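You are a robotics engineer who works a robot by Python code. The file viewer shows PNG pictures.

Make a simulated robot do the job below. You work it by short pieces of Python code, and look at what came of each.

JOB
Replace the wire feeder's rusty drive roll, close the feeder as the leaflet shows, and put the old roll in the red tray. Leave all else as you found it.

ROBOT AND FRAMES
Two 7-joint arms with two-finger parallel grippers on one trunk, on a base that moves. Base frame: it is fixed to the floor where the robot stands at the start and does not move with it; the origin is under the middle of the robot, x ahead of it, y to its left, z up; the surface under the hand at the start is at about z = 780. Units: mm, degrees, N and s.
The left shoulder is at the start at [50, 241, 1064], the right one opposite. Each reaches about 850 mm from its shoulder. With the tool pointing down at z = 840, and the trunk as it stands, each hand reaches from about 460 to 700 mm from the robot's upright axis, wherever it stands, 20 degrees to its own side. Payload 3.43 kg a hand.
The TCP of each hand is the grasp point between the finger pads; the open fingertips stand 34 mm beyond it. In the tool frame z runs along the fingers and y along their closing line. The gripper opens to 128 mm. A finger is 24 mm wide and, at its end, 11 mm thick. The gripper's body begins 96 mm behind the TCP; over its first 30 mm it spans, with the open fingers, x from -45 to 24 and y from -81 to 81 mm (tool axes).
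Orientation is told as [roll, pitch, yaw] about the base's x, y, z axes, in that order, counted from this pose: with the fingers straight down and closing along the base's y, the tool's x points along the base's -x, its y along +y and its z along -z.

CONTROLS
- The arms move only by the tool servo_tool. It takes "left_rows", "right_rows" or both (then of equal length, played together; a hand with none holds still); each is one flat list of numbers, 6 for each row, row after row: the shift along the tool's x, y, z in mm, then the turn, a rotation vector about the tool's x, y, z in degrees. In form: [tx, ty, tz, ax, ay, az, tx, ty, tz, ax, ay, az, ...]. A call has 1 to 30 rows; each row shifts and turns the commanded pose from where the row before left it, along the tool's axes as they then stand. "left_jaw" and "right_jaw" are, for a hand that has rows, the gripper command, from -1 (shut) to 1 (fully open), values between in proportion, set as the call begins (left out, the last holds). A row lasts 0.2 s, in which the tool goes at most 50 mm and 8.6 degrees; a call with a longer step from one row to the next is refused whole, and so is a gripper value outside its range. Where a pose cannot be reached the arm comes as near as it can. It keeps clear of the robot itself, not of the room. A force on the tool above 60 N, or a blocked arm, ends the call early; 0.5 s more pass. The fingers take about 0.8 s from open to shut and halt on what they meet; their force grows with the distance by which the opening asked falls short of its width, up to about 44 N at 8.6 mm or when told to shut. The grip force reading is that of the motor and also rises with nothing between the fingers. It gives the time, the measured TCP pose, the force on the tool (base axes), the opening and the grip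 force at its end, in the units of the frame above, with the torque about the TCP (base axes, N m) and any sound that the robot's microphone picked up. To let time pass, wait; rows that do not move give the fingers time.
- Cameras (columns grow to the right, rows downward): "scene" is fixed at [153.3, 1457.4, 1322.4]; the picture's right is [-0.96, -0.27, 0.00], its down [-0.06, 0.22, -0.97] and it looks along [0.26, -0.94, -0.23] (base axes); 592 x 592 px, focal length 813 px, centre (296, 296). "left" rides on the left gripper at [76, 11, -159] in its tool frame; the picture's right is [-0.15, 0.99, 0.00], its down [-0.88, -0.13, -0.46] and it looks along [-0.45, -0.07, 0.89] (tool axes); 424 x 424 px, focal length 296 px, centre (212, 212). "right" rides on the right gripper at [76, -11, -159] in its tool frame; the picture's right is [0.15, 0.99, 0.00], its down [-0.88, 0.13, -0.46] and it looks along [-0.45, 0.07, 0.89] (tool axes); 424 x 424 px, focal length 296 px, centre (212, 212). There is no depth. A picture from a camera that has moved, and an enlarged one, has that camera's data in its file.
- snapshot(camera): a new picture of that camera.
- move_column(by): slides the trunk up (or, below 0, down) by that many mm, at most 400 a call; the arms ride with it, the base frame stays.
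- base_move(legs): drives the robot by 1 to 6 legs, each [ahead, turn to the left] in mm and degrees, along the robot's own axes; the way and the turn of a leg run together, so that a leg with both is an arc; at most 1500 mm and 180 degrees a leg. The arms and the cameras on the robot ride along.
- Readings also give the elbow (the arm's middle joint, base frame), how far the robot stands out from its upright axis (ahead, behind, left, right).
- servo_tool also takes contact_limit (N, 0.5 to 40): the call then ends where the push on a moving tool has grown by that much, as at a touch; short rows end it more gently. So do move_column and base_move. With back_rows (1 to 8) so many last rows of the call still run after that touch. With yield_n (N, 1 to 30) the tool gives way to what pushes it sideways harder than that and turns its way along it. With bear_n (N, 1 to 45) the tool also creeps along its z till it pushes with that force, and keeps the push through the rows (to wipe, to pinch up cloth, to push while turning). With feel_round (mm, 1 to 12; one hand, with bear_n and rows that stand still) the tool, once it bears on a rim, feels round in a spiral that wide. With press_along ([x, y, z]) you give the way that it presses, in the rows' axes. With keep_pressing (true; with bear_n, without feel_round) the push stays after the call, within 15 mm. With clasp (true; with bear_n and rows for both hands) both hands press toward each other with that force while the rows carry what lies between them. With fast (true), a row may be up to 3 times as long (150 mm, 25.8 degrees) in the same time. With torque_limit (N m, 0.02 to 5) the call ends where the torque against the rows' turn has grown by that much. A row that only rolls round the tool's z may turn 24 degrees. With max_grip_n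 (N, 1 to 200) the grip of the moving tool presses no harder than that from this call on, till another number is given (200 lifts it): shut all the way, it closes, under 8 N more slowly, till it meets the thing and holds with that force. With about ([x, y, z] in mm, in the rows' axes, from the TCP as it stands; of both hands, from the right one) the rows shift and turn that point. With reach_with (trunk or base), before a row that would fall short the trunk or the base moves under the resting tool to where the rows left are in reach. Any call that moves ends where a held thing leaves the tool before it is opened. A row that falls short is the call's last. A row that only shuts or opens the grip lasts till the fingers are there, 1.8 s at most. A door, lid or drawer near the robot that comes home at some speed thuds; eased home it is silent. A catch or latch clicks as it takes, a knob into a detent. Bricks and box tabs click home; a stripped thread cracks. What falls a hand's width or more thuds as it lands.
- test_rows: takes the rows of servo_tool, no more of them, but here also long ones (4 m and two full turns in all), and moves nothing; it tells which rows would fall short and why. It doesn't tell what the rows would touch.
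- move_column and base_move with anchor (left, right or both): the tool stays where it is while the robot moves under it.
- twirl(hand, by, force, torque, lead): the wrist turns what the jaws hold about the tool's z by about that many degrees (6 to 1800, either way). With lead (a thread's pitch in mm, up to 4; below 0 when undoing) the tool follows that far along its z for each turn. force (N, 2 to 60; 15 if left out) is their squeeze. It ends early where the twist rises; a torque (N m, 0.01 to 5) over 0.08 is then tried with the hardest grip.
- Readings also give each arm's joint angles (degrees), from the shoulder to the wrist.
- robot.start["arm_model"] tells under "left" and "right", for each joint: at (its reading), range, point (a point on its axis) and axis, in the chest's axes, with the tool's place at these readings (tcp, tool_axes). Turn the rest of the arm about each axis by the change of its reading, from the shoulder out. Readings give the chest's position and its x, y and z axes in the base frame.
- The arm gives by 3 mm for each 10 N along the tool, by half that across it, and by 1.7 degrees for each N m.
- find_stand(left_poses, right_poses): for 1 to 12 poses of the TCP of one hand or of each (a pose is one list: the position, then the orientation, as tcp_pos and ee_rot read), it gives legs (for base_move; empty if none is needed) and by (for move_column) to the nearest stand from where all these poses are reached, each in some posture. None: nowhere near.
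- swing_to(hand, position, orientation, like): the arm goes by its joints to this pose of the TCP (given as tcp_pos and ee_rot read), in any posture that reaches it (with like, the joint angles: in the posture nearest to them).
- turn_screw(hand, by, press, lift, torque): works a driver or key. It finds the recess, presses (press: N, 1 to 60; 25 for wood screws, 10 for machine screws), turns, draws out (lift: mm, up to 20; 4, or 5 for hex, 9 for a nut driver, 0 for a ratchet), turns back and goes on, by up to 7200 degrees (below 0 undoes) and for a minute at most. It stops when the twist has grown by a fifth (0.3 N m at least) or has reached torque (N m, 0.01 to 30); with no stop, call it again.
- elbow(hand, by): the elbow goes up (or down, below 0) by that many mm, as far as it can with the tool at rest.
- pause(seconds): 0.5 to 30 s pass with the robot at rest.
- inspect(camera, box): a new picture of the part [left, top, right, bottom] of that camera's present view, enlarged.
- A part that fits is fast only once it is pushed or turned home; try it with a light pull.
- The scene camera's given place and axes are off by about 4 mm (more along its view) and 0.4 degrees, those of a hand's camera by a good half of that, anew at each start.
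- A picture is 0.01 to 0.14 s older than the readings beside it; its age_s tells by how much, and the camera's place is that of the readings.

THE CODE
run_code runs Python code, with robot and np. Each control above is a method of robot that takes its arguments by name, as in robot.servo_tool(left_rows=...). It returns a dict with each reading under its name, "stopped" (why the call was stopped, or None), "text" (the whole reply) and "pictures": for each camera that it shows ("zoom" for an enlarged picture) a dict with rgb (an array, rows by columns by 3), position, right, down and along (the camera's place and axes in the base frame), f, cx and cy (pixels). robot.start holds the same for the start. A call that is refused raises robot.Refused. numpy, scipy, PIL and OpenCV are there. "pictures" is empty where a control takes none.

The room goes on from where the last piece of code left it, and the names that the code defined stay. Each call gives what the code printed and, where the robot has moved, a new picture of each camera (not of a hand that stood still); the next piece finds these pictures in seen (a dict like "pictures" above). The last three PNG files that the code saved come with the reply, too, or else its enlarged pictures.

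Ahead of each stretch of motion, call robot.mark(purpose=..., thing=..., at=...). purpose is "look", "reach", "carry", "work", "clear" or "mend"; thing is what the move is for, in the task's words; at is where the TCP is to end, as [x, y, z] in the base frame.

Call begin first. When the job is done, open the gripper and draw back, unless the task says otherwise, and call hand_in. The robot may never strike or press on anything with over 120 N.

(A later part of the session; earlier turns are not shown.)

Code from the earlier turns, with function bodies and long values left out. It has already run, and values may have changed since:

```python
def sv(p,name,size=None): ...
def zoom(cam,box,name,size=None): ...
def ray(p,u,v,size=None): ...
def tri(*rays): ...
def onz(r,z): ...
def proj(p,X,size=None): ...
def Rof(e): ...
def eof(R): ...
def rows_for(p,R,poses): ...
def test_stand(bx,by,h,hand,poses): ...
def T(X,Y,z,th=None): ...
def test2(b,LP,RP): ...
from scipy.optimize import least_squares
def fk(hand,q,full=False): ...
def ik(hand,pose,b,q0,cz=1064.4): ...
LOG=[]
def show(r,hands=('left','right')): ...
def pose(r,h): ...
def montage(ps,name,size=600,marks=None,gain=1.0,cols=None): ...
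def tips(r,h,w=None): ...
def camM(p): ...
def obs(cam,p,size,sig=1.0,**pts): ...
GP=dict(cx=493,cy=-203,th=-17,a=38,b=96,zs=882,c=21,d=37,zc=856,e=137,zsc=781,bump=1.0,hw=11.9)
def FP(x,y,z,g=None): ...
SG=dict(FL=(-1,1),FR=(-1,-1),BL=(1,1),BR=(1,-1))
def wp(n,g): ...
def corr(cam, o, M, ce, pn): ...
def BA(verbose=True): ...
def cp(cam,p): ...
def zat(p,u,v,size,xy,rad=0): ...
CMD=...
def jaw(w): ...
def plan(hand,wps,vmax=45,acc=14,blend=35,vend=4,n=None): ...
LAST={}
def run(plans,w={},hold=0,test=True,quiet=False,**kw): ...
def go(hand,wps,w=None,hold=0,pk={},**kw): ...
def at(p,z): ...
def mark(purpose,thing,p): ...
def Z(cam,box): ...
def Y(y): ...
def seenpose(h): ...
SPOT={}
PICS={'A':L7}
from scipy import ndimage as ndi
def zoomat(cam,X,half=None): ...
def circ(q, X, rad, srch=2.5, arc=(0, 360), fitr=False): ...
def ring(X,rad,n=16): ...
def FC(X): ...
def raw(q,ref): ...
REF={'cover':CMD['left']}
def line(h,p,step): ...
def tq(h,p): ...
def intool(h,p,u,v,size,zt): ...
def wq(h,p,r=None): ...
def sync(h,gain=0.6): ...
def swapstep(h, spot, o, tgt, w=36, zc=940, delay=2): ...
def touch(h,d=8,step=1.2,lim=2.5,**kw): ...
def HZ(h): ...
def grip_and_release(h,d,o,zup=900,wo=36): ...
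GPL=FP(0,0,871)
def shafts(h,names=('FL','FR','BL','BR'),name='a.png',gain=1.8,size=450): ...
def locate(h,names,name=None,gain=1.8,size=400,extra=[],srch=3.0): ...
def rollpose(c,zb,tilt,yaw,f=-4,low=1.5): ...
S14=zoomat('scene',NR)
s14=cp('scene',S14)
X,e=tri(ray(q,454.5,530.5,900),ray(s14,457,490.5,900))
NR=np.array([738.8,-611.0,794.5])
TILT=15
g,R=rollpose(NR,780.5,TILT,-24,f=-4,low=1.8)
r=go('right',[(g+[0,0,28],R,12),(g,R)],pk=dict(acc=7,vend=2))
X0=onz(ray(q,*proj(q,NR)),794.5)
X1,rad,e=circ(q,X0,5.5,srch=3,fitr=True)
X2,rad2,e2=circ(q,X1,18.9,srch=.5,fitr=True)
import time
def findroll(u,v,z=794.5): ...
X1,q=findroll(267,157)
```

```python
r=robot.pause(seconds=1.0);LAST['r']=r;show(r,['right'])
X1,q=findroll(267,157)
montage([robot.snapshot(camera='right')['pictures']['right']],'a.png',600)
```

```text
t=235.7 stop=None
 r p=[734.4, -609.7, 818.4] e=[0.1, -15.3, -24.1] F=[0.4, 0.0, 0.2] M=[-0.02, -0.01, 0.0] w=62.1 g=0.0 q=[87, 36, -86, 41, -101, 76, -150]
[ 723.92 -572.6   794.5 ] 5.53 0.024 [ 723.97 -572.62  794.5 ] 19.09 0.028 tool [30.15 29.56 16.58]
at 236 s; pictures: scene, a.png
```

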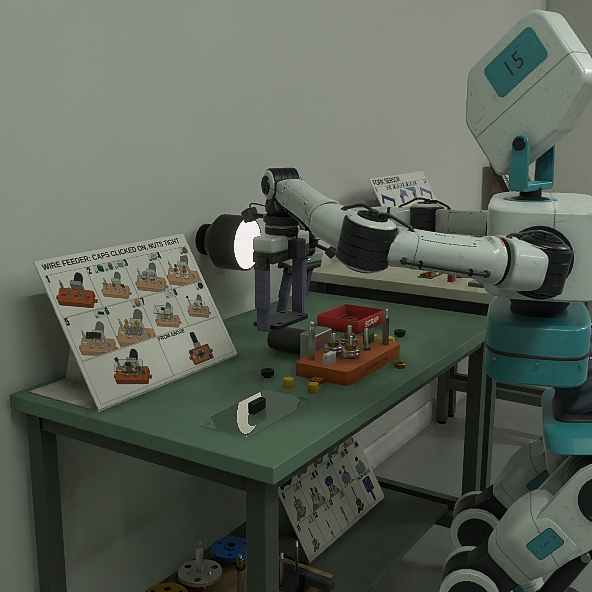

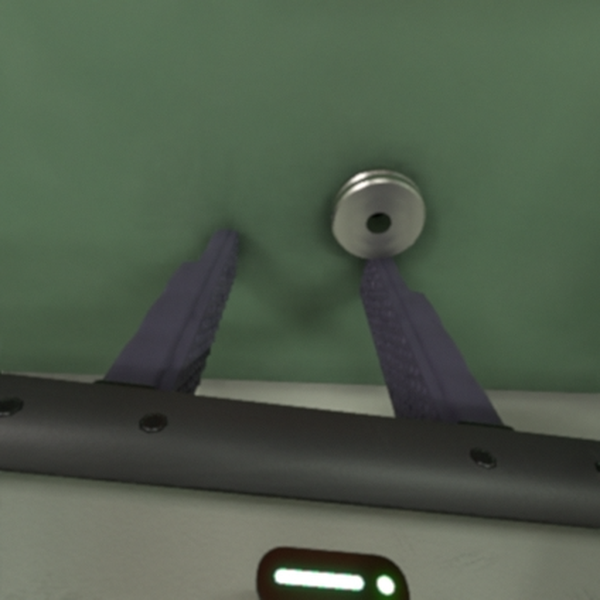

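```python
X1,q=findroll(267,157,795.3)
NR=X1;TILT=10
CMD['right']=(pose(r,'right')[0],CMD['right'][1])
g,R=rollpose(NR,781.3,TILT,-22,f=-2,low=1.8)
mark('mend','new drive roll',g)
P0,Q0=CMD['right'];fw=np.array([np.cos(np.radians(-24)),np.sin(np.radians(-24)),0]);lf=np.array([-fw[1],fw[0],0])
r=go('right',[(P0+28*lf+2*fw+[0,0,6],None,12),(g,R)],w=70,pk=dict(acc=7,vend=2))
s=wq('right',robot.snapshot(camera='right')['pictures']['right']);u,v=proj(s,NR)
X1,q=findroll(u,v,795.3)
montage([q],'a.png',800,[ring(X1,5.5,8)+ring(X1,18.9)],1.4)
```

```text
[ 723.4  -572.59  795.3 ] 5.5 0.024 [ 723.45 -572.61  795.3 ] 19.0 0.031 tool [30.39 29.35 15.69]
right rows 6 read-cmd [ 0.42  0.83 -1.27] [-0.13 -0.06 -0.22]
t=237.1 stop=None
 r p=[720.2, -570.3, 817.4] e=[-0.1, -10.1, -22.2] F=[-0.4, -0.3, 0.1] M=[-0.02, 0.03, -0.02] w=70.2 g=0.0 q=[87, 34, -86, 44, -99, 81, -148]
  right joints allow a turn about the tool's z of: [320.0, -20.0]
[ 723.15 -572.71  795.3 ] 5.44 0.021 [ 723.19 -572.72  795.3 ] 18.93 0.034 tool [ 0.29 -1.07 22.4 ]
at 237 s; pictures: scene, right, a.png
```

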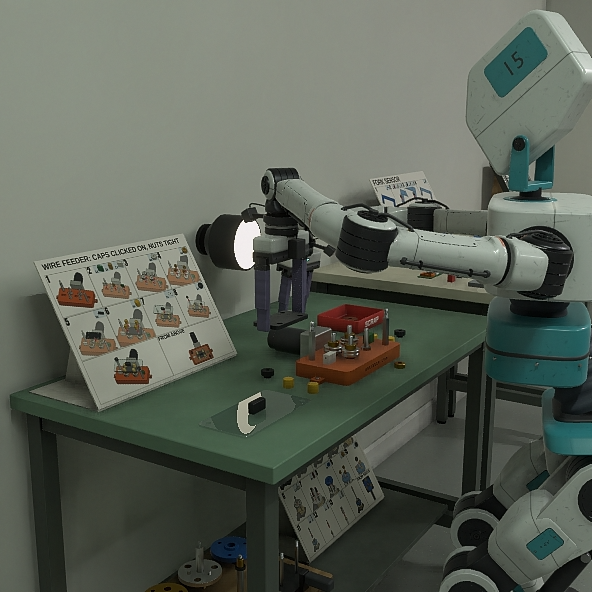

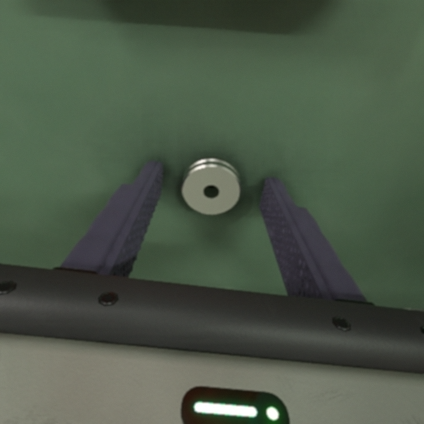

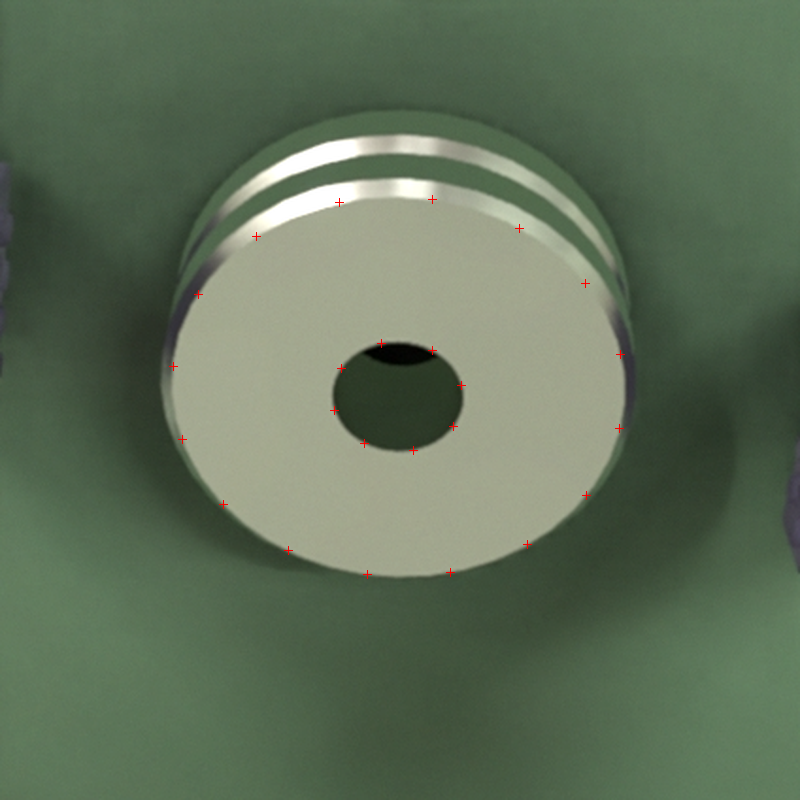

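```python
P,R=CMD['right']
r=run({'right':[(P+R@[0,-1.0,0],R)]},{'right':0})
assert 36<r['right_width']<41
def roll_in_hand():
    P,R=pose(LAST['r'],'right');X=P+R@[0,0,23]
    q=wq('right',Z('right',[162,141,262,241]))
    for i in range(3):
        X1,rad,e=circ(q,X,5.5,srch=2 if i==0 else .3,fitr=True);X2,rad2,e2=circ(q,X1,19.0,srch=.3,fitr=True)
        X=q['position']+(X2-q['position'])*19.0/rad2
    t=R.T@(X-P);print('in hand',t,rad,e,rad2,e2);return t
tR=roll_in_hand()
Rp=Rof([0,-TILT,GP['th']+10]);HF=wp('hFR',GP)
hov=at(HF,858.7+14+6)-Rp@tR
mark('carry','new drive roll',at(HF,831)-Rp@tR)
P,R=CMD['right']
r=go('right',[(P+[-15,6,90],None,45),(at(hov,965),Rp,40),(hov,Rp)],pk=dict(acc=11,vend=3))
tR=roll_in_hand()
PR=locate('right',['hFL','B','sR','hBL'],'a.png',gain=1.3)
print(FC(PR[0]+PR[1]@tR),FC(HF))
S15=zoomat('scene',HF);montage([S15,Z('right',[110,90,350,330])],'b.png',900,gain=1.5)
```

```text
right rows 1 read-cmd [-0.71  0.06 -1.67] [-0.09  0.04 -0.22]
t=238.4 stop=None
 r p=[718.7, -572.0, 817.0] e=[-0.1, -10.0, -22.2] F=[1.2, -0.9, 0.2] M=[0.01, 0.01, -0.04] w=38.2 g=44.0 q=[87, 34, -86, 44, -99, 81, -148]
  right joints allow a turn about the tool's z of: [320.0, -20.0]
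in hand [ 0.01 -0.02 23.18] 5.46 0.016 19.0 0.02
right rows 17 read-cmd [ 1.56  2.39 -2.43] [-0.27  0.23 -0.32]
t=242.1 stop=None
 r p=[455.9, -225.4, 899.1] e=[-0.3, -9.8, -7.1] F=[0.5, -0.6, -0.6] M=[-0.01, 0.02, 0.03] w=38.2 g=44.1 q=[98, 21, -86, 113, -90, 96, -81]
  right joints allow a turn about the tool's z of: [250.0, -90.0]
in hand [-0.05 -0.01 23.37] 5.48 0.02 19.0 0.036
locate right FC [-24.4  -34.93 899.97] e [-0.4  -9.95 -6.69] vs read [-0.59 -0.67  0.87] vs cmd [ 0.98  1.71 -1.55] res [0.63 0.04 0.18 3.27]
[-20.35 -34.38 876.97] [-20.89 -36.18 858.73]
at 242 s; pictures: scene, right, a.png, b.png
```

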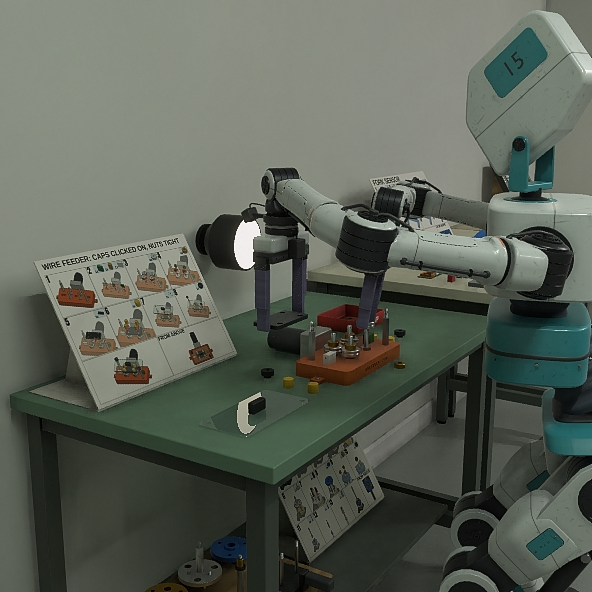

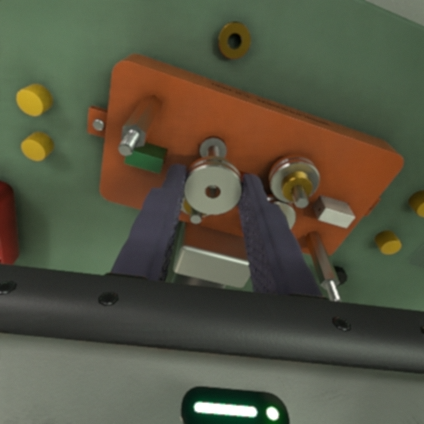

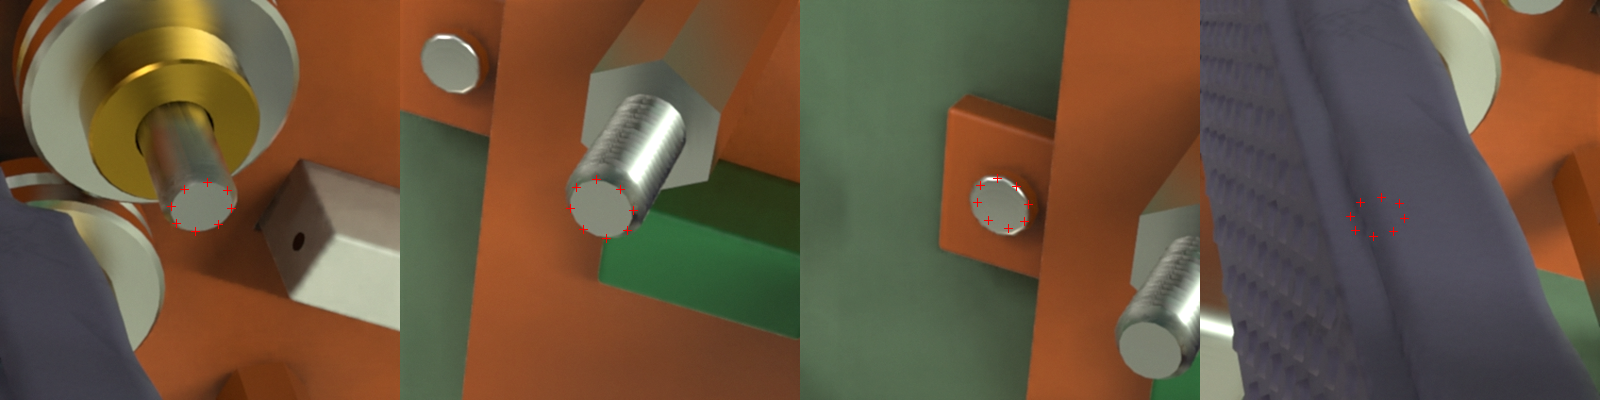

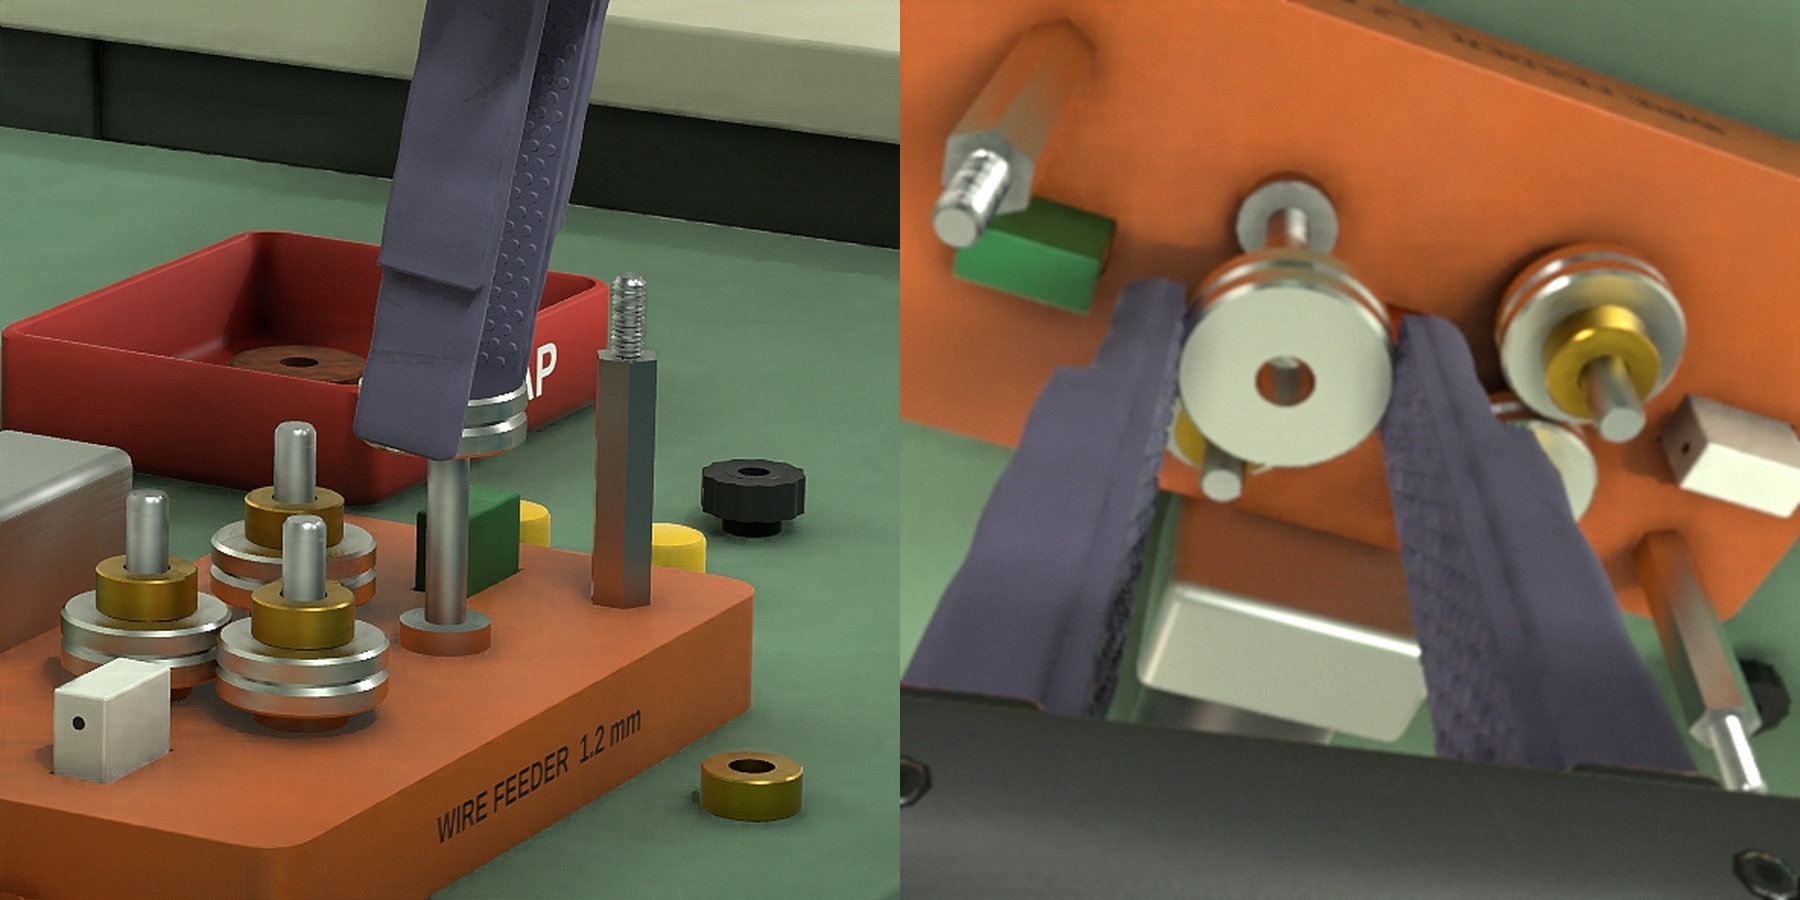

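```python
PR=locate('right',['hFL','B','sR','hBR'],'a.png',gain=1.3)
print(FC(PR[0]+PR[1]@tR),FC(HF))
def edgepts(q,X,rad):
    im=ndi.gaussian_filter(np.array(q['rgb']).astype(float),(1,1,0))
    an=np.radians(np.arange(0,360,4));U=np.c_[np.cos(an),np.sin(an),0*an]
    def samp(P):
        uv=proj(q,P)-0.5;return np.stack([ndi.map_coordinates(im[...,c],[uv[...,1],uv[...,0]],order=1,mode='nearest') for c in range(3)],-1)
    rs=rad+np.arange(-.35,.351,.02);Pp=X+rs[:,None,None]*U[None];G=np.linalg.norm(samp(Pp+.12*U)-samp(Pp-.12*U),axis=-1)
    return X+rs[G.argmax(0)][:,None]*U
q=wq('right',Z('right',[176,155,248,227]));X=q['P']+q['R']@tR;E=edgepts(q,X,19.0);o=q['position'];D=E-o
def f(x):
    n=np.array([x[3],x[4],1.]);t=((x[:3]-o)@n)/(D@n);return np.linalg.norm(o+D*t[:,None]-x[:3],axis=1)-19
s_=least_squares(f,np.r_[X,0,0],loss='cauchy',f_scale=.04);print(s_.x[:3]-X,np.degrees(s_.x[3:]),np.median(abs(s_.fun)))
s=cp('scene',S15);c=PR[0]+PR[1]@tR
print(proj(s,c-[0,0,3]+20*s['right'],900),proj(s,at(HF,850),900))
```

```text
locate right FC [-23.92 -35.1  899.6 ] e [ -0.32 -10.05  -6.87] vs read [-0.17 -0.98  0.5 ] vs cmd [ 1.39  1.41 -1.93] res [0.08 0.2  0.18 0.17]
[-19.83 -34.52 876.6 ] [-20.89 -36.18 858.73]
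[-0.13  0.02  0.18] [0.35 0.39] 0.023116485661349273
[527.64 390.72] [448.9  485.21]
at 242 s; pictures: a.png
```

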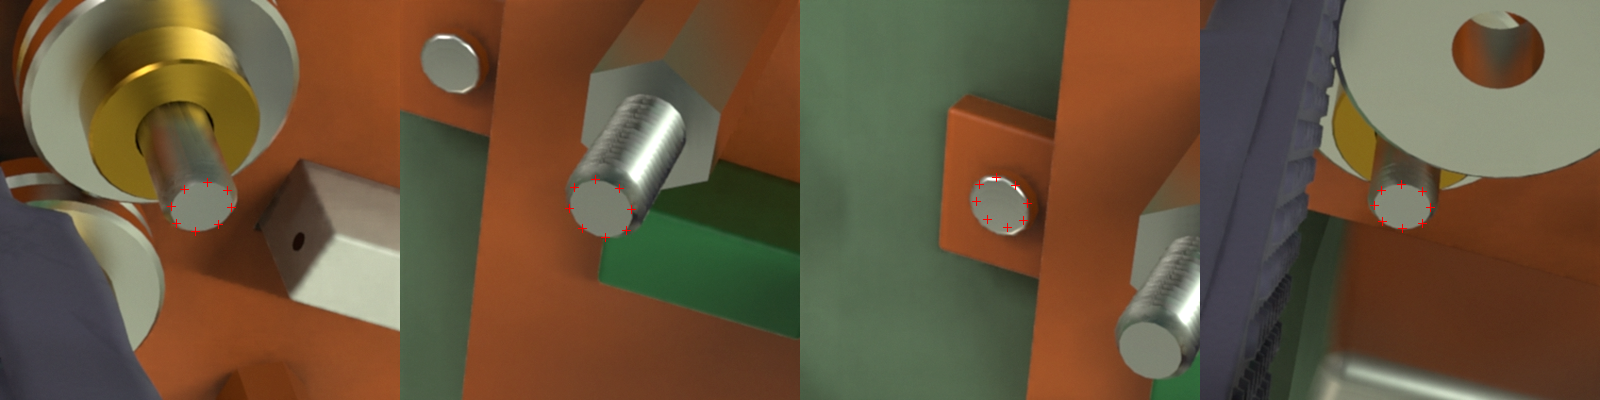

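```python
def insert(h,xy,zs,lim=6,R=None,**kw):
    p0,R0_=CMD[h];R=R0_ if R is None else R
    r=run({h:[(at(xy,z),R) for z in zs]},contact_limit=lim,quiet=True,**kw)
    if r['stopped']: CMD[h]=(at(xy,r[h+'_tcp_pos'][2]+0.7),R)
    ex=[l for l in r['text'].split('\n') if l.startswith('heard')]
    print('insert',h,(r['stopped'] or 'NO STOP')[:24],'of',len(zs),r[h+'_tcp_pos'],'F',r[h+'_ft_force'],'M',r[h+'_torque'],'w',r[h+'_width'],ex)
    return r
def zsteps(z0,*segs):
    out=[z0]
    for z,st_ in segs:
        n=max(1,int(np.ceil((out[-1]-z)/st_)));out+=list(np.linspace(out[-1],z,n+1)[1:])
    return out
CMD['right']=PR
seat=at(HF,831.1)-PR[1]@tR;print(seat)
z0=PR[0][2]
r=insert('right',seat,zsteps(z0-.5,(z0-8,2),(seat[2]+3,5),(seat[2]-5,1.3)),lim=5)
S15=zoomat('scene',HF);montage([S15,Z('right',[110,90,350,330])],'b.png',800,gain=1.5)
```

```text
[ 454.24 -227.65  854.1 ]
insert right stopped in row 18 (right of 19 [453.5, -227.0, 854.0] F [-1.4, -1.9, 0.0] M [0.0, 0.01, 0.01] w 38.2 []
at 246 s; pictures: scene, right, b.png
```

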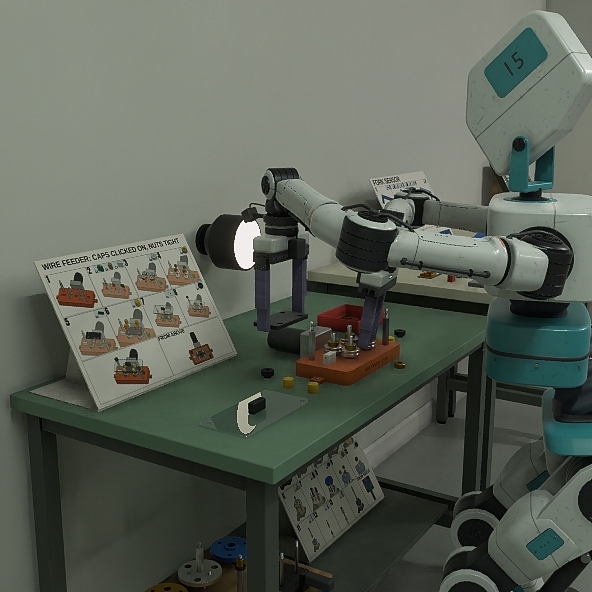

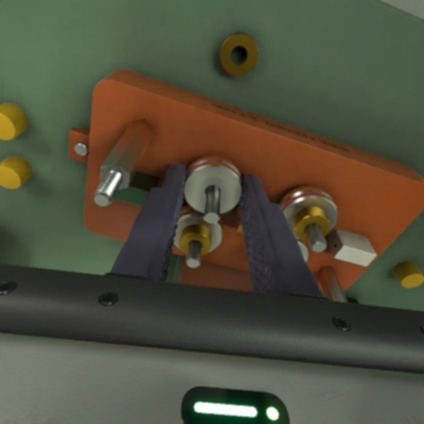

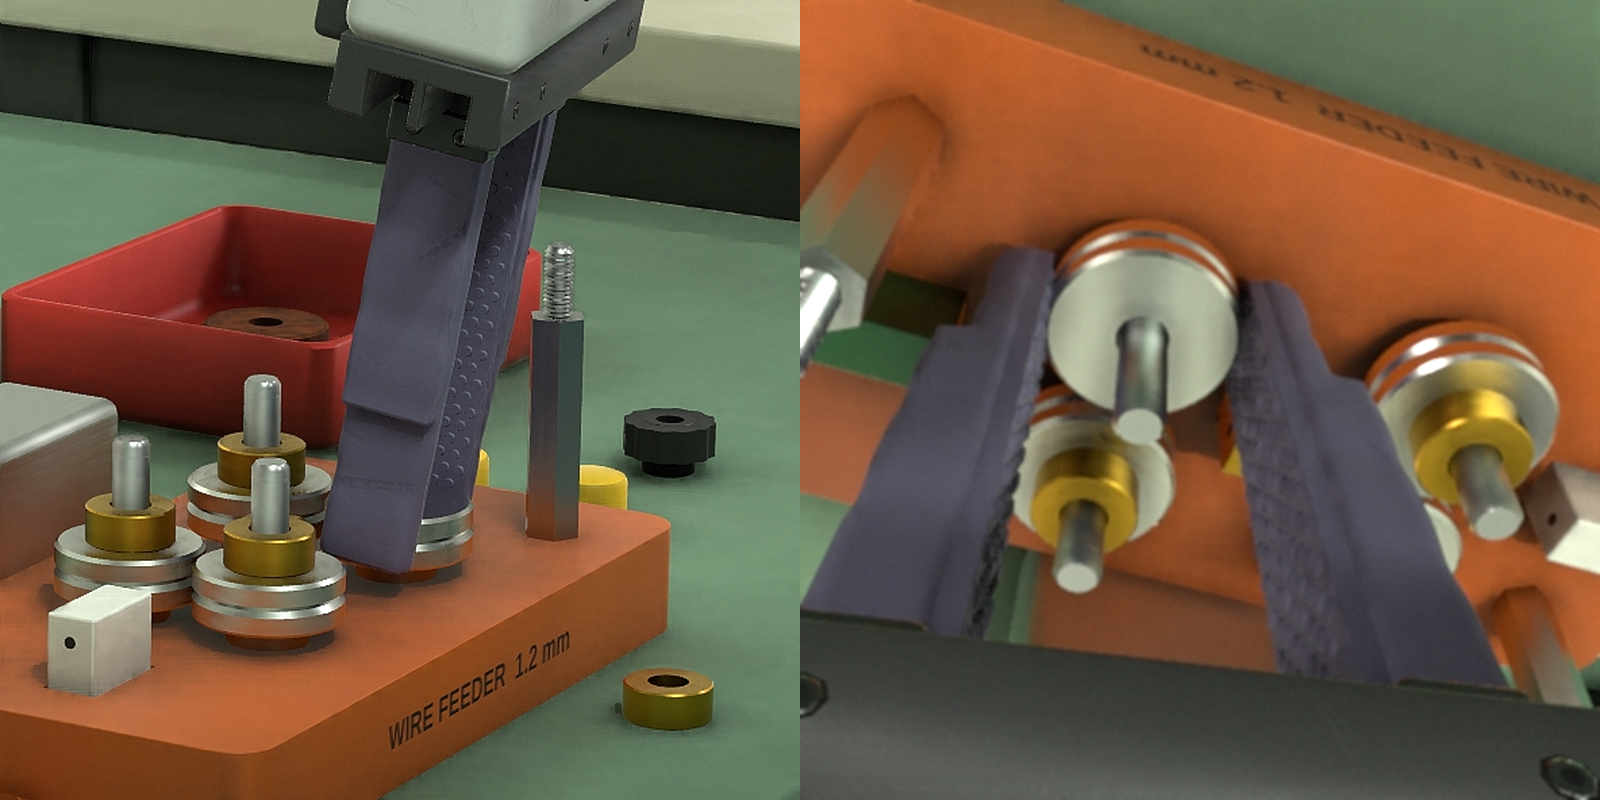

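```python
(ps_,Rs_),(pr_,_)=SPOT['spacer'];gs=at(ps_,817.3)
mark('reach','brass spacer',gs)
p0=CMD['right'][0]
pl=[CMD['right']]*3+plan('right',[(at(p0,918),None,16),(at(gs,905),Y(0),30),(gs+[0,0,16],None)],acc=9,vend=3)
r=run({'right':pl},{'right':47})
def findtop(h,X,rad,srch=4,rad2=None):
    q=wq(h,zoomat(h,X));X1,r1,e=circ(q,X,rad,srch=srch,fitr=True);print('found',X1,r1,e,'off',X1-X);mk=ring(X1,r1,12)
    if rad2:
        X2,r2,e2=circ(q,X1,rad2,srch=.5,fitr=True);print('   ',X2,r2,e2);mk+=ring(X2,r2,12)
    return X1,q,mk,e
X1,q,mk,e=findtop('right',at(gs,790.6),5.6,rad2=11.4)
S15=zoomat('scene',HF);montage([q,S15],'a.png',800,[mk,None],gain=1.5)
```

```text
right rows 13 read-cmd [-1.75  0.7  -2.2 ] [-0.09 -0.29 -0.07]
t=249.5 stop=None
 r p=[380.2, -213.7, 831.1] e=[0.0, -0.3, -16.9] F=[-0.2, -1.2, 0.0] M=[0.0, -0.01, -0.01] w=47.4 g=0.0 q=[90, 20, -89, 120, -90, 91, -63]
  right joints allow a turn about the tool's z of: [230.0, -100.0]
found [ 381.39 -214.53  790.6 ] 5.5 0.012 off [-0.57 -0.12  0.  ]
    [ 381.4  -214.53  790.6 ] 11.53 0.045
at 249 s; pictures: scene, right, a.png
```

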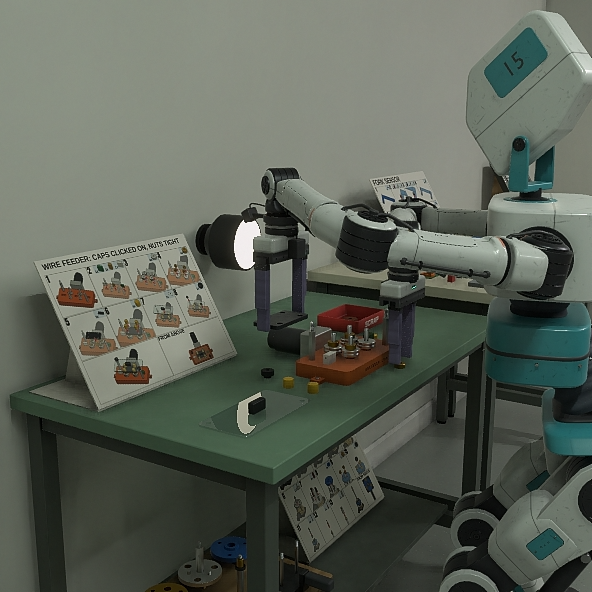

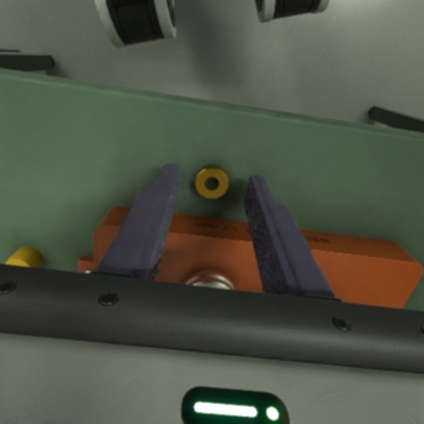

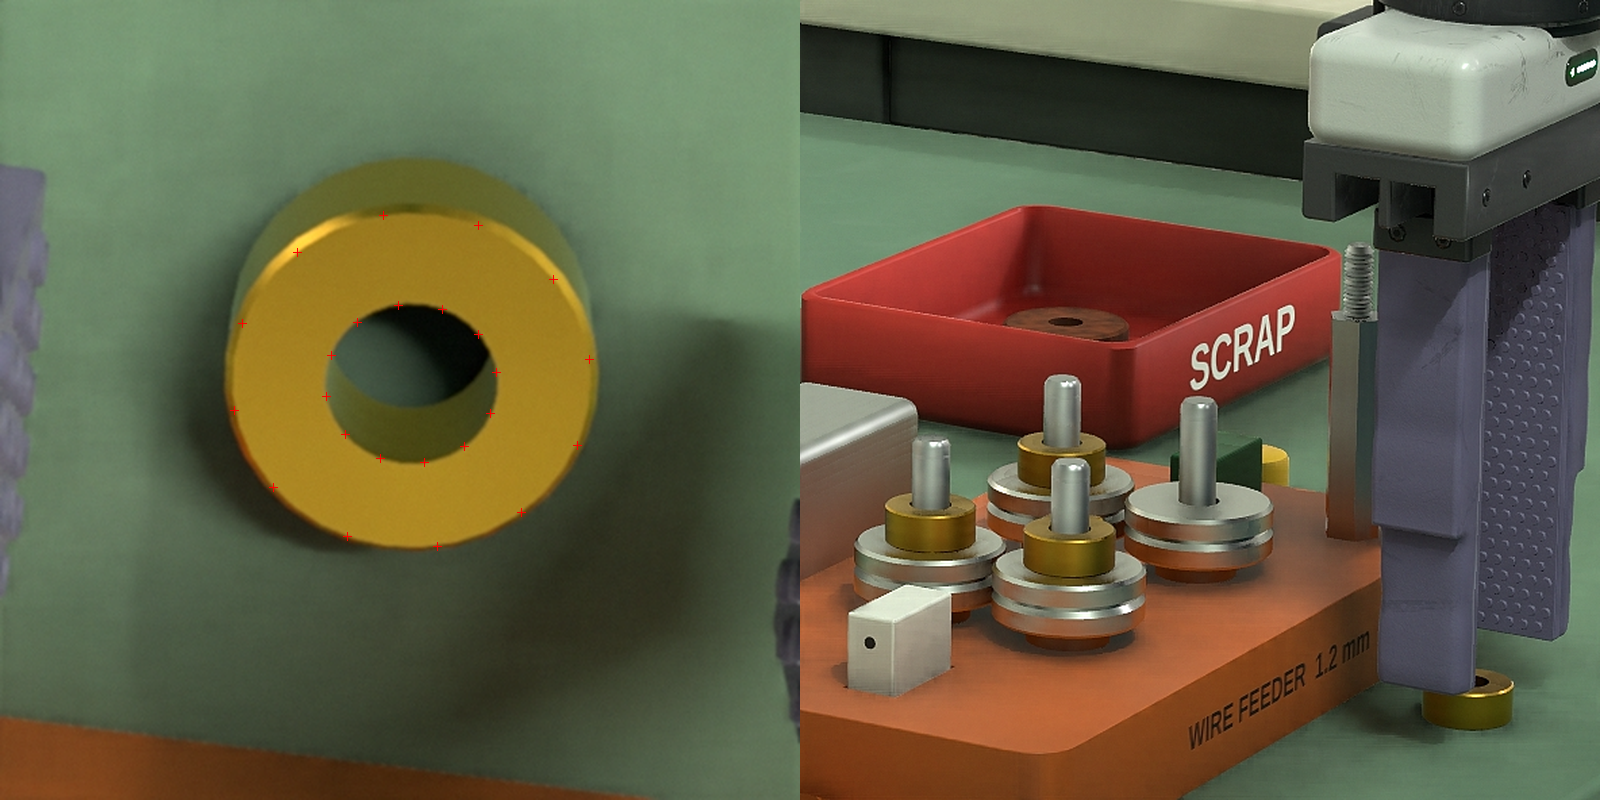

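```python
CMD['right']=(pose(r,'right')[0],CMD['right'][1])
r=go('right',[(at(X1,816.7),None)],w=36,pk=dict(acc=6,vend=2),quiet=True)
r=run({'right':[CMD['right']]},{'right':0})
assert 20<r['right_width']<25
def inhand(h,zt,r1,r2=None):
    P,R=pose(LAST['r'],h);X=P+R@[0,0,zt];q=wq(h,HZ(h))
    for i in range(3):
        X1,a,e=circ(q,X,r1,srch=2 if i==0 else .3,fitr=True)
        if r2: X2,b,e2=circ(q,X1,r2,srch=.3,fitr=True);X=q['position']+(X1-q['position'])*(r1+r2)/(a+b)
        else: X=X1;b=e2=None
    t=R.T@(X-P);print('in hand',t,a,e,b,e2);return t
tS=inhand('right',26,5.5,11.5)
Rv=Rof(Y(0));hov=at(HF,858.7+10+6)-Rv@tS
mark('carry','brass spacer',at(hov,867))
r=go('right',[(at(CMD['right'][0],912),None,30),(at(hov,918),Rv,10),(hov,Rv)],pk=dict(acc=9,vend=2))
tS=inhand('right',26,5.5,11.5)
PR=locate('right',['hFL','B','hBL','hBR'],'a.png',gain=1.3)
print(FC(PR[0]+PR[1]@tS),FC(HF))
S15=zoomat('scene',HF);montage([S15,Z('right',[110,90,350,330])],'b.png',700,gain=1.5)
```

```text
right rows 1 read-cmd [ 0.91 -1.07  0.7 ] [ 0.41 -0.02 -0.07]
t=251.3 stop=None
 r p=[382.3, -215.6, 817.4] e=[0.4, 0.1, -16.9] F=[-0.5, 1.0, -0.6] M=[-0.02, -0.01, -0.04] w=22.4 g=44.1 q=[88, 20, -91, 120, -92, 89, -63]
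  right joints allow a turn about the tool's z of: [240.0, -100.0]
in hand [ 0.96  0.   26.  ] 5.49 0.01 11.51 0.032
right rows 9 read-cmd [ 1.96 -1.13  0.8 ] [ 0.38 -0.12 -0.07]
t=253.4 stop=None
 r p=[461.2, -229.7, 901.5] e=[0.4, 0.0, -16.9] F=[-0.2, 0.1, -0.8] M=[0.0, 0.0, 0.01] w=22.4 g=44.2 q=[96, 22, -83, 105, -82, 97, -79]
  right joints allow a turn about the tool's z of: [290.0, -90.0]
in hand [ 1.46 -0.05 24.91] 5.53 0.027 11.53 0.118
locate right FC [-17.83 -37.77 902.37] e [  0.11  -0.   -16.94] vs read [-0.42 -1.    0.87] vs cmd [ 1.54 -2.13  1.66] res [0.03 0.05 0.09 0.16]
[-19.29 -37.78 877.45] [-20.89 -36.18 858.73]
at 253 s; pictures: scene, right, a.png, b.png
```

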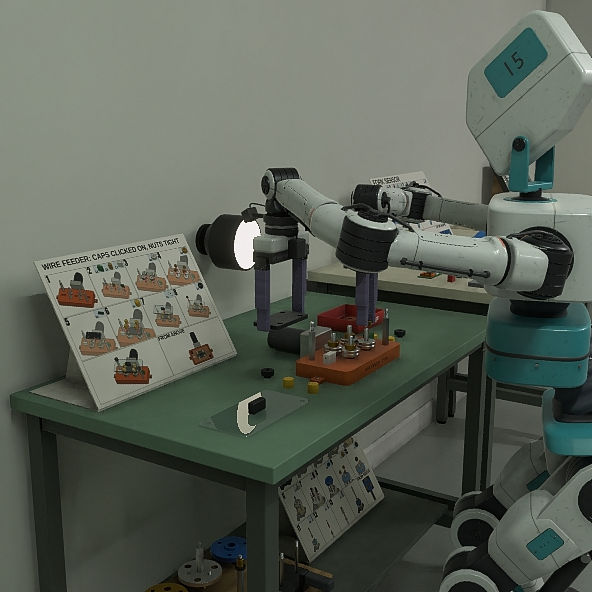

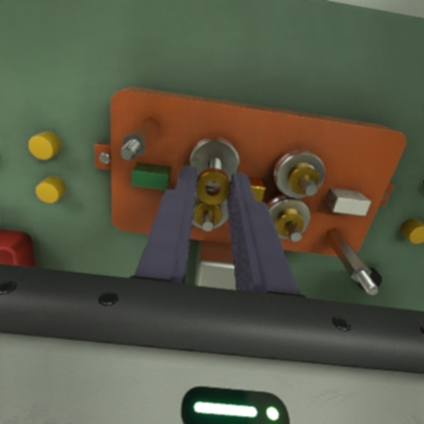

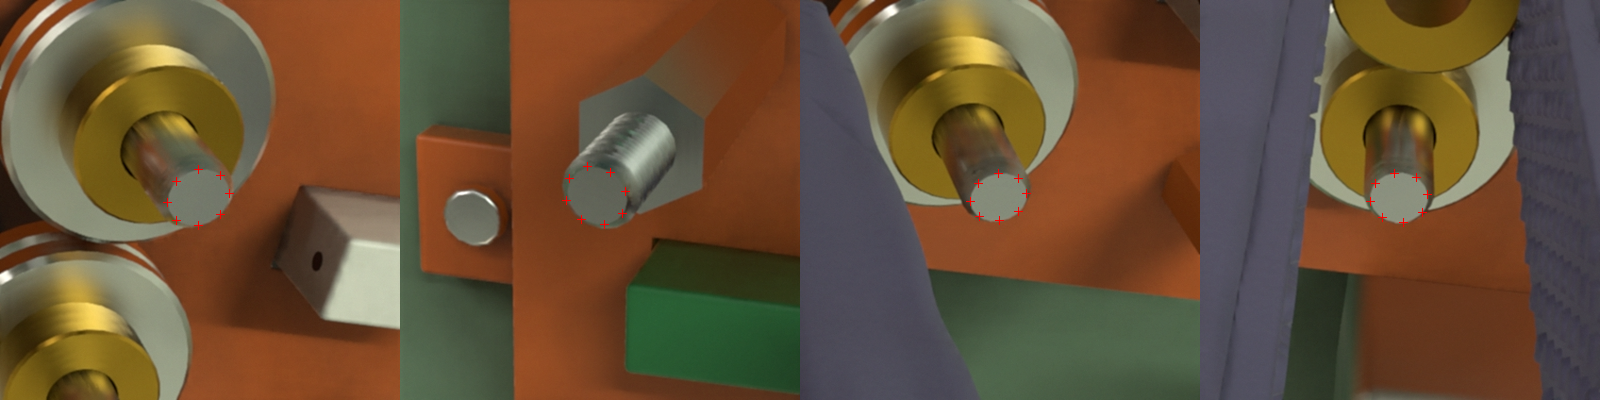

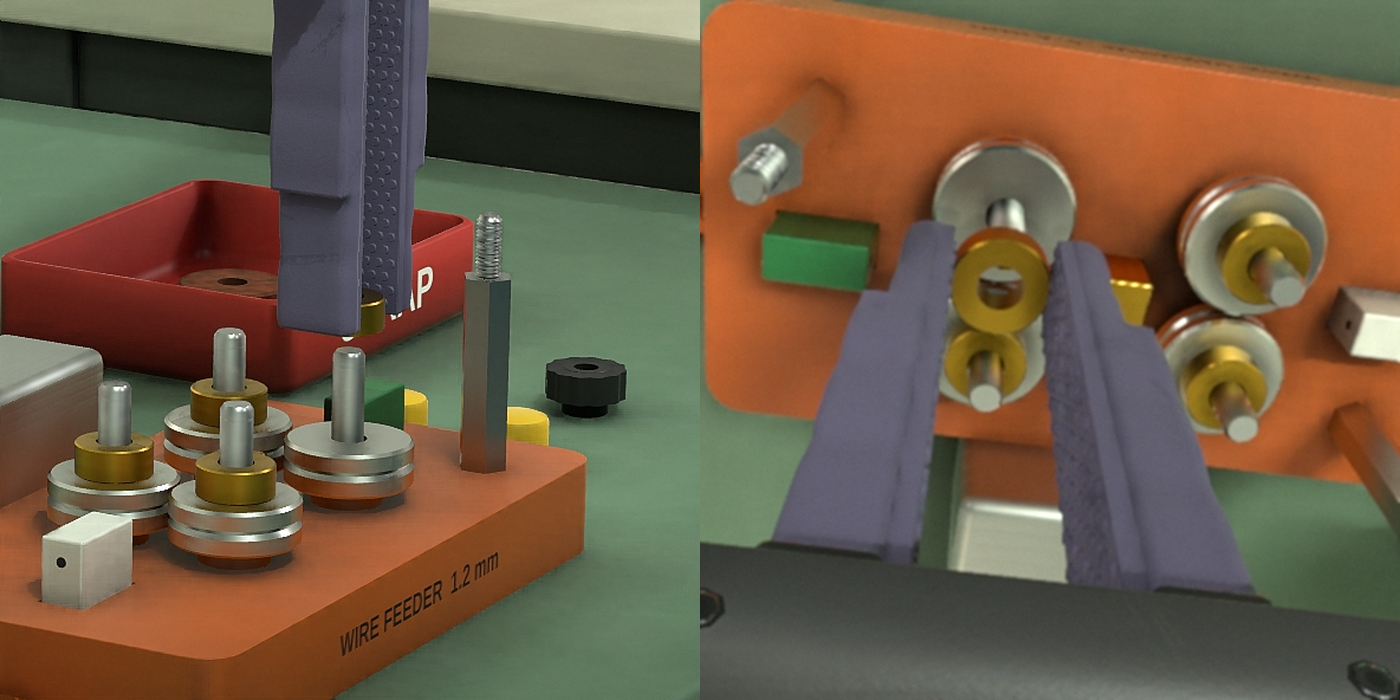

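```python
tS=np.array([1.0,0,26.0]);CMD['right']=PR
seat=at(HF,841.1)-PR[1]@tS;print(seat);z0=PR[0][2]
r=insert('right',seat,zsteps(z0-2,(z0-12,2.5),(seat[2]+2,5),(seat[2]-5,1.3)),lim=4)
S15=zoomat('scene',HF);montage([S15,Z('right',[110,90,350,330])],'b.png',700,gain=1.5)
```

```text
[ 459.26 -228.62  867.1 ]
insert right stopped in row 13 (right of 16 [458.4, -226.1, 866.2] F [-0.4, -0.7, 1.1] M [-0.01, 0.01, 0.02] w 22.4 []
at 256 s; pictures: scene, right, b.png
```

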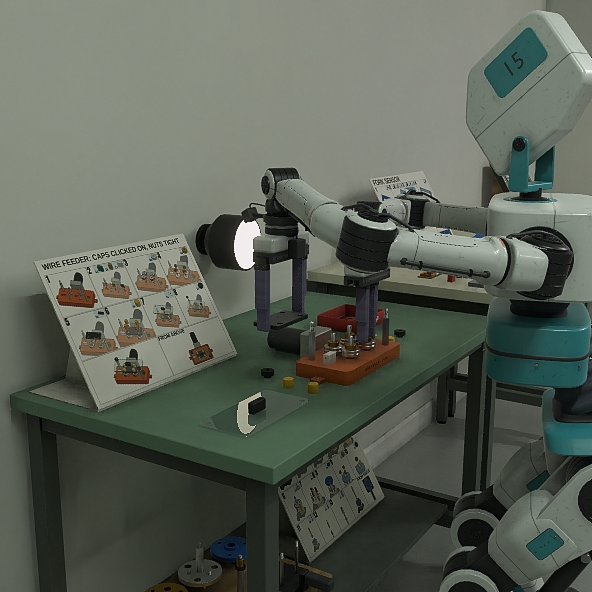

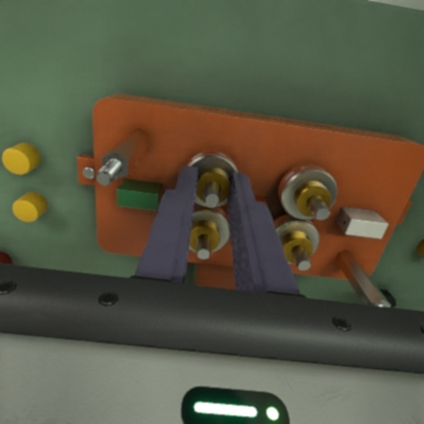

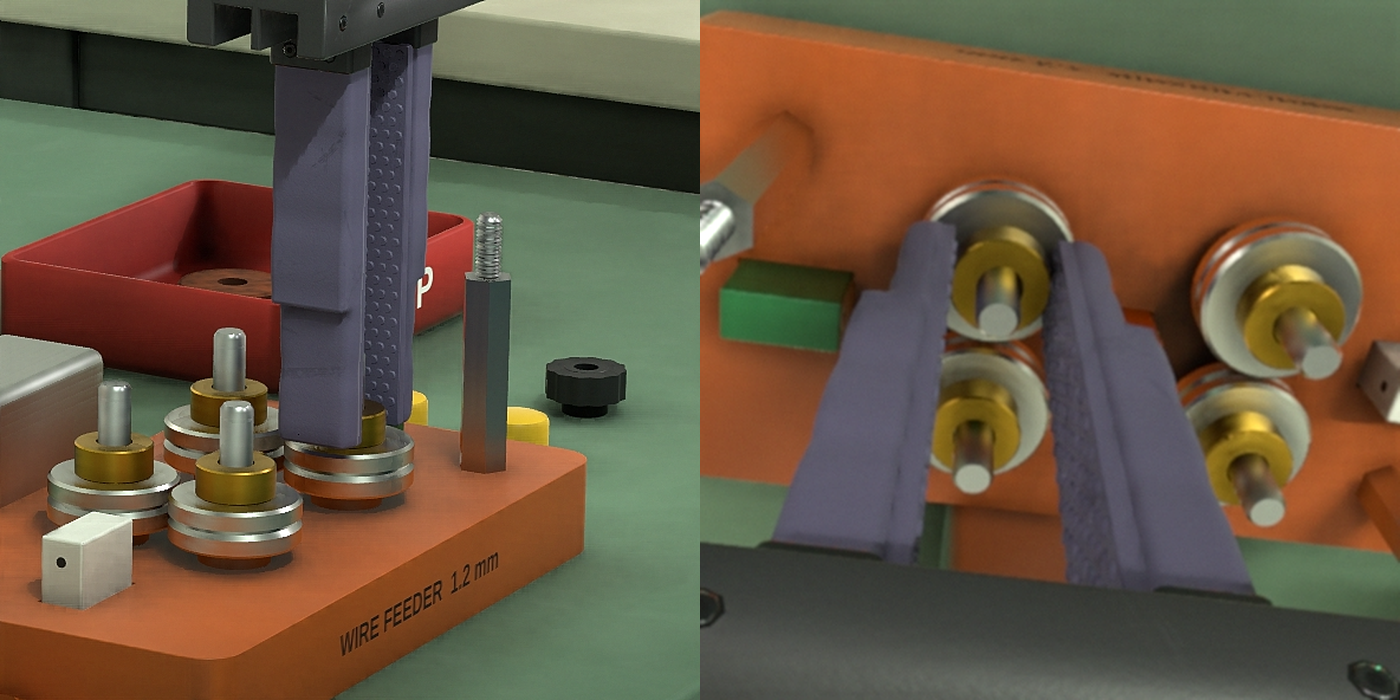

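```python
mark('carry','black plate',GPL)
p0=CMD['right'][0];sp=SPOT['BR'][0][0]
pr=[CMD['right']]*3+plan('right',[(at(p0,945),None,22),(at(sp,930),Y(0),40),(at(sp,841),None)],acc=11,vend=3)
pl=[CMD['left']]*7+plan('left',[(at(GPL,950),Y(180),22),(at(GPL,894.5),None)],acc=11,vend=2)
r=run({'right':pr,'left':pl},{'right':38})
PL=locate('left',['A','sR'],'a.png')
print('ref',FC(REF['plateUp'][0]),eof(REF['plateUp'][1]))
qs=[];mk=[];HO={}
for n in SG:
    P,R=pose(r,'left');X=P+R@[SG[n][0]*21,-SG[n][1]*36,23];q=wq('left',zoomat('left',X));X1,a,e=circ(q,X,5.7,srch=1.2,fitr=True);t=R.T@(X1-P);HO[n]=t
    print(n,t,a,e,FC(PL[0]+PL[1]@t)[:2]-FC(wp('h'+n,GP))[:2]);qs.append(q);mk.append(ring(X1,a,8))
montage(qs,'b.png',450,mk,1.8)
S16=Z('scene',[300,280,398,378]);montage([PICS['plateUpS'],S16],'c.png',900,gain=1.6)
```

```text
right rows 18 read-cmd [-2.25  0.74 -1.1 ] [ 0.07 -0.12  0.13]
left rows 18 read-cmd [-1.78 -0.39 -2.4 ] [-0.18 -0.26 -0.07]
t=260.6 stop=None
 r p=[470.1, -392.2, 839.9] e=[0.1, -0.1, -16.7] F=[0.3, -0.5, 0.3] M=[-0.06, 0.0, 0.01] w=37.6 g=0.1 q=[87, 51, -84, 116, -90, 94, -98]
 l p=[487.0, -200.1, 892.1] e=[0.1, 0.3, 163.1] F=[0.7, -0.1, -1.3] M=[0.01, 0.0, -0.01] w=111.5 g=43.9 q=[97, 11, -87, 91, -83, 94, 64]
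  left joints allow a turn about the tool's z of: [230.0, -110.0] | right joints allow a turn about the tool's z of: [270.0, -70.0]
locate left FC [ -1.35  -1.61 893.02] e [  0.01   0.11 163.24] vs read [ 0.03 -0.76  0.92] vs cmd [-1.75 -1.15 -1.48] res [0.04 0.04]
ref [ -0.2   -1.   891.79] [  0.1    0.   163.31]
FL [-20.57 -36.24  23.  ] 5.93 0.038 [-1.04 -1.57]
FR [-20.61  36.06  23.  ] 5.93 0.041 [-0.98 -1.52]
BL [ 21.22 -36.14  23.  ] 5.94 0.051 [-1.01 -1.62]
BR [21.25 36.29 23.  ] 5.86 0.067 [-0.89 -1.7 ]
at 261 s; pictures: scene, right, left, a.png, b.png, c.png
```

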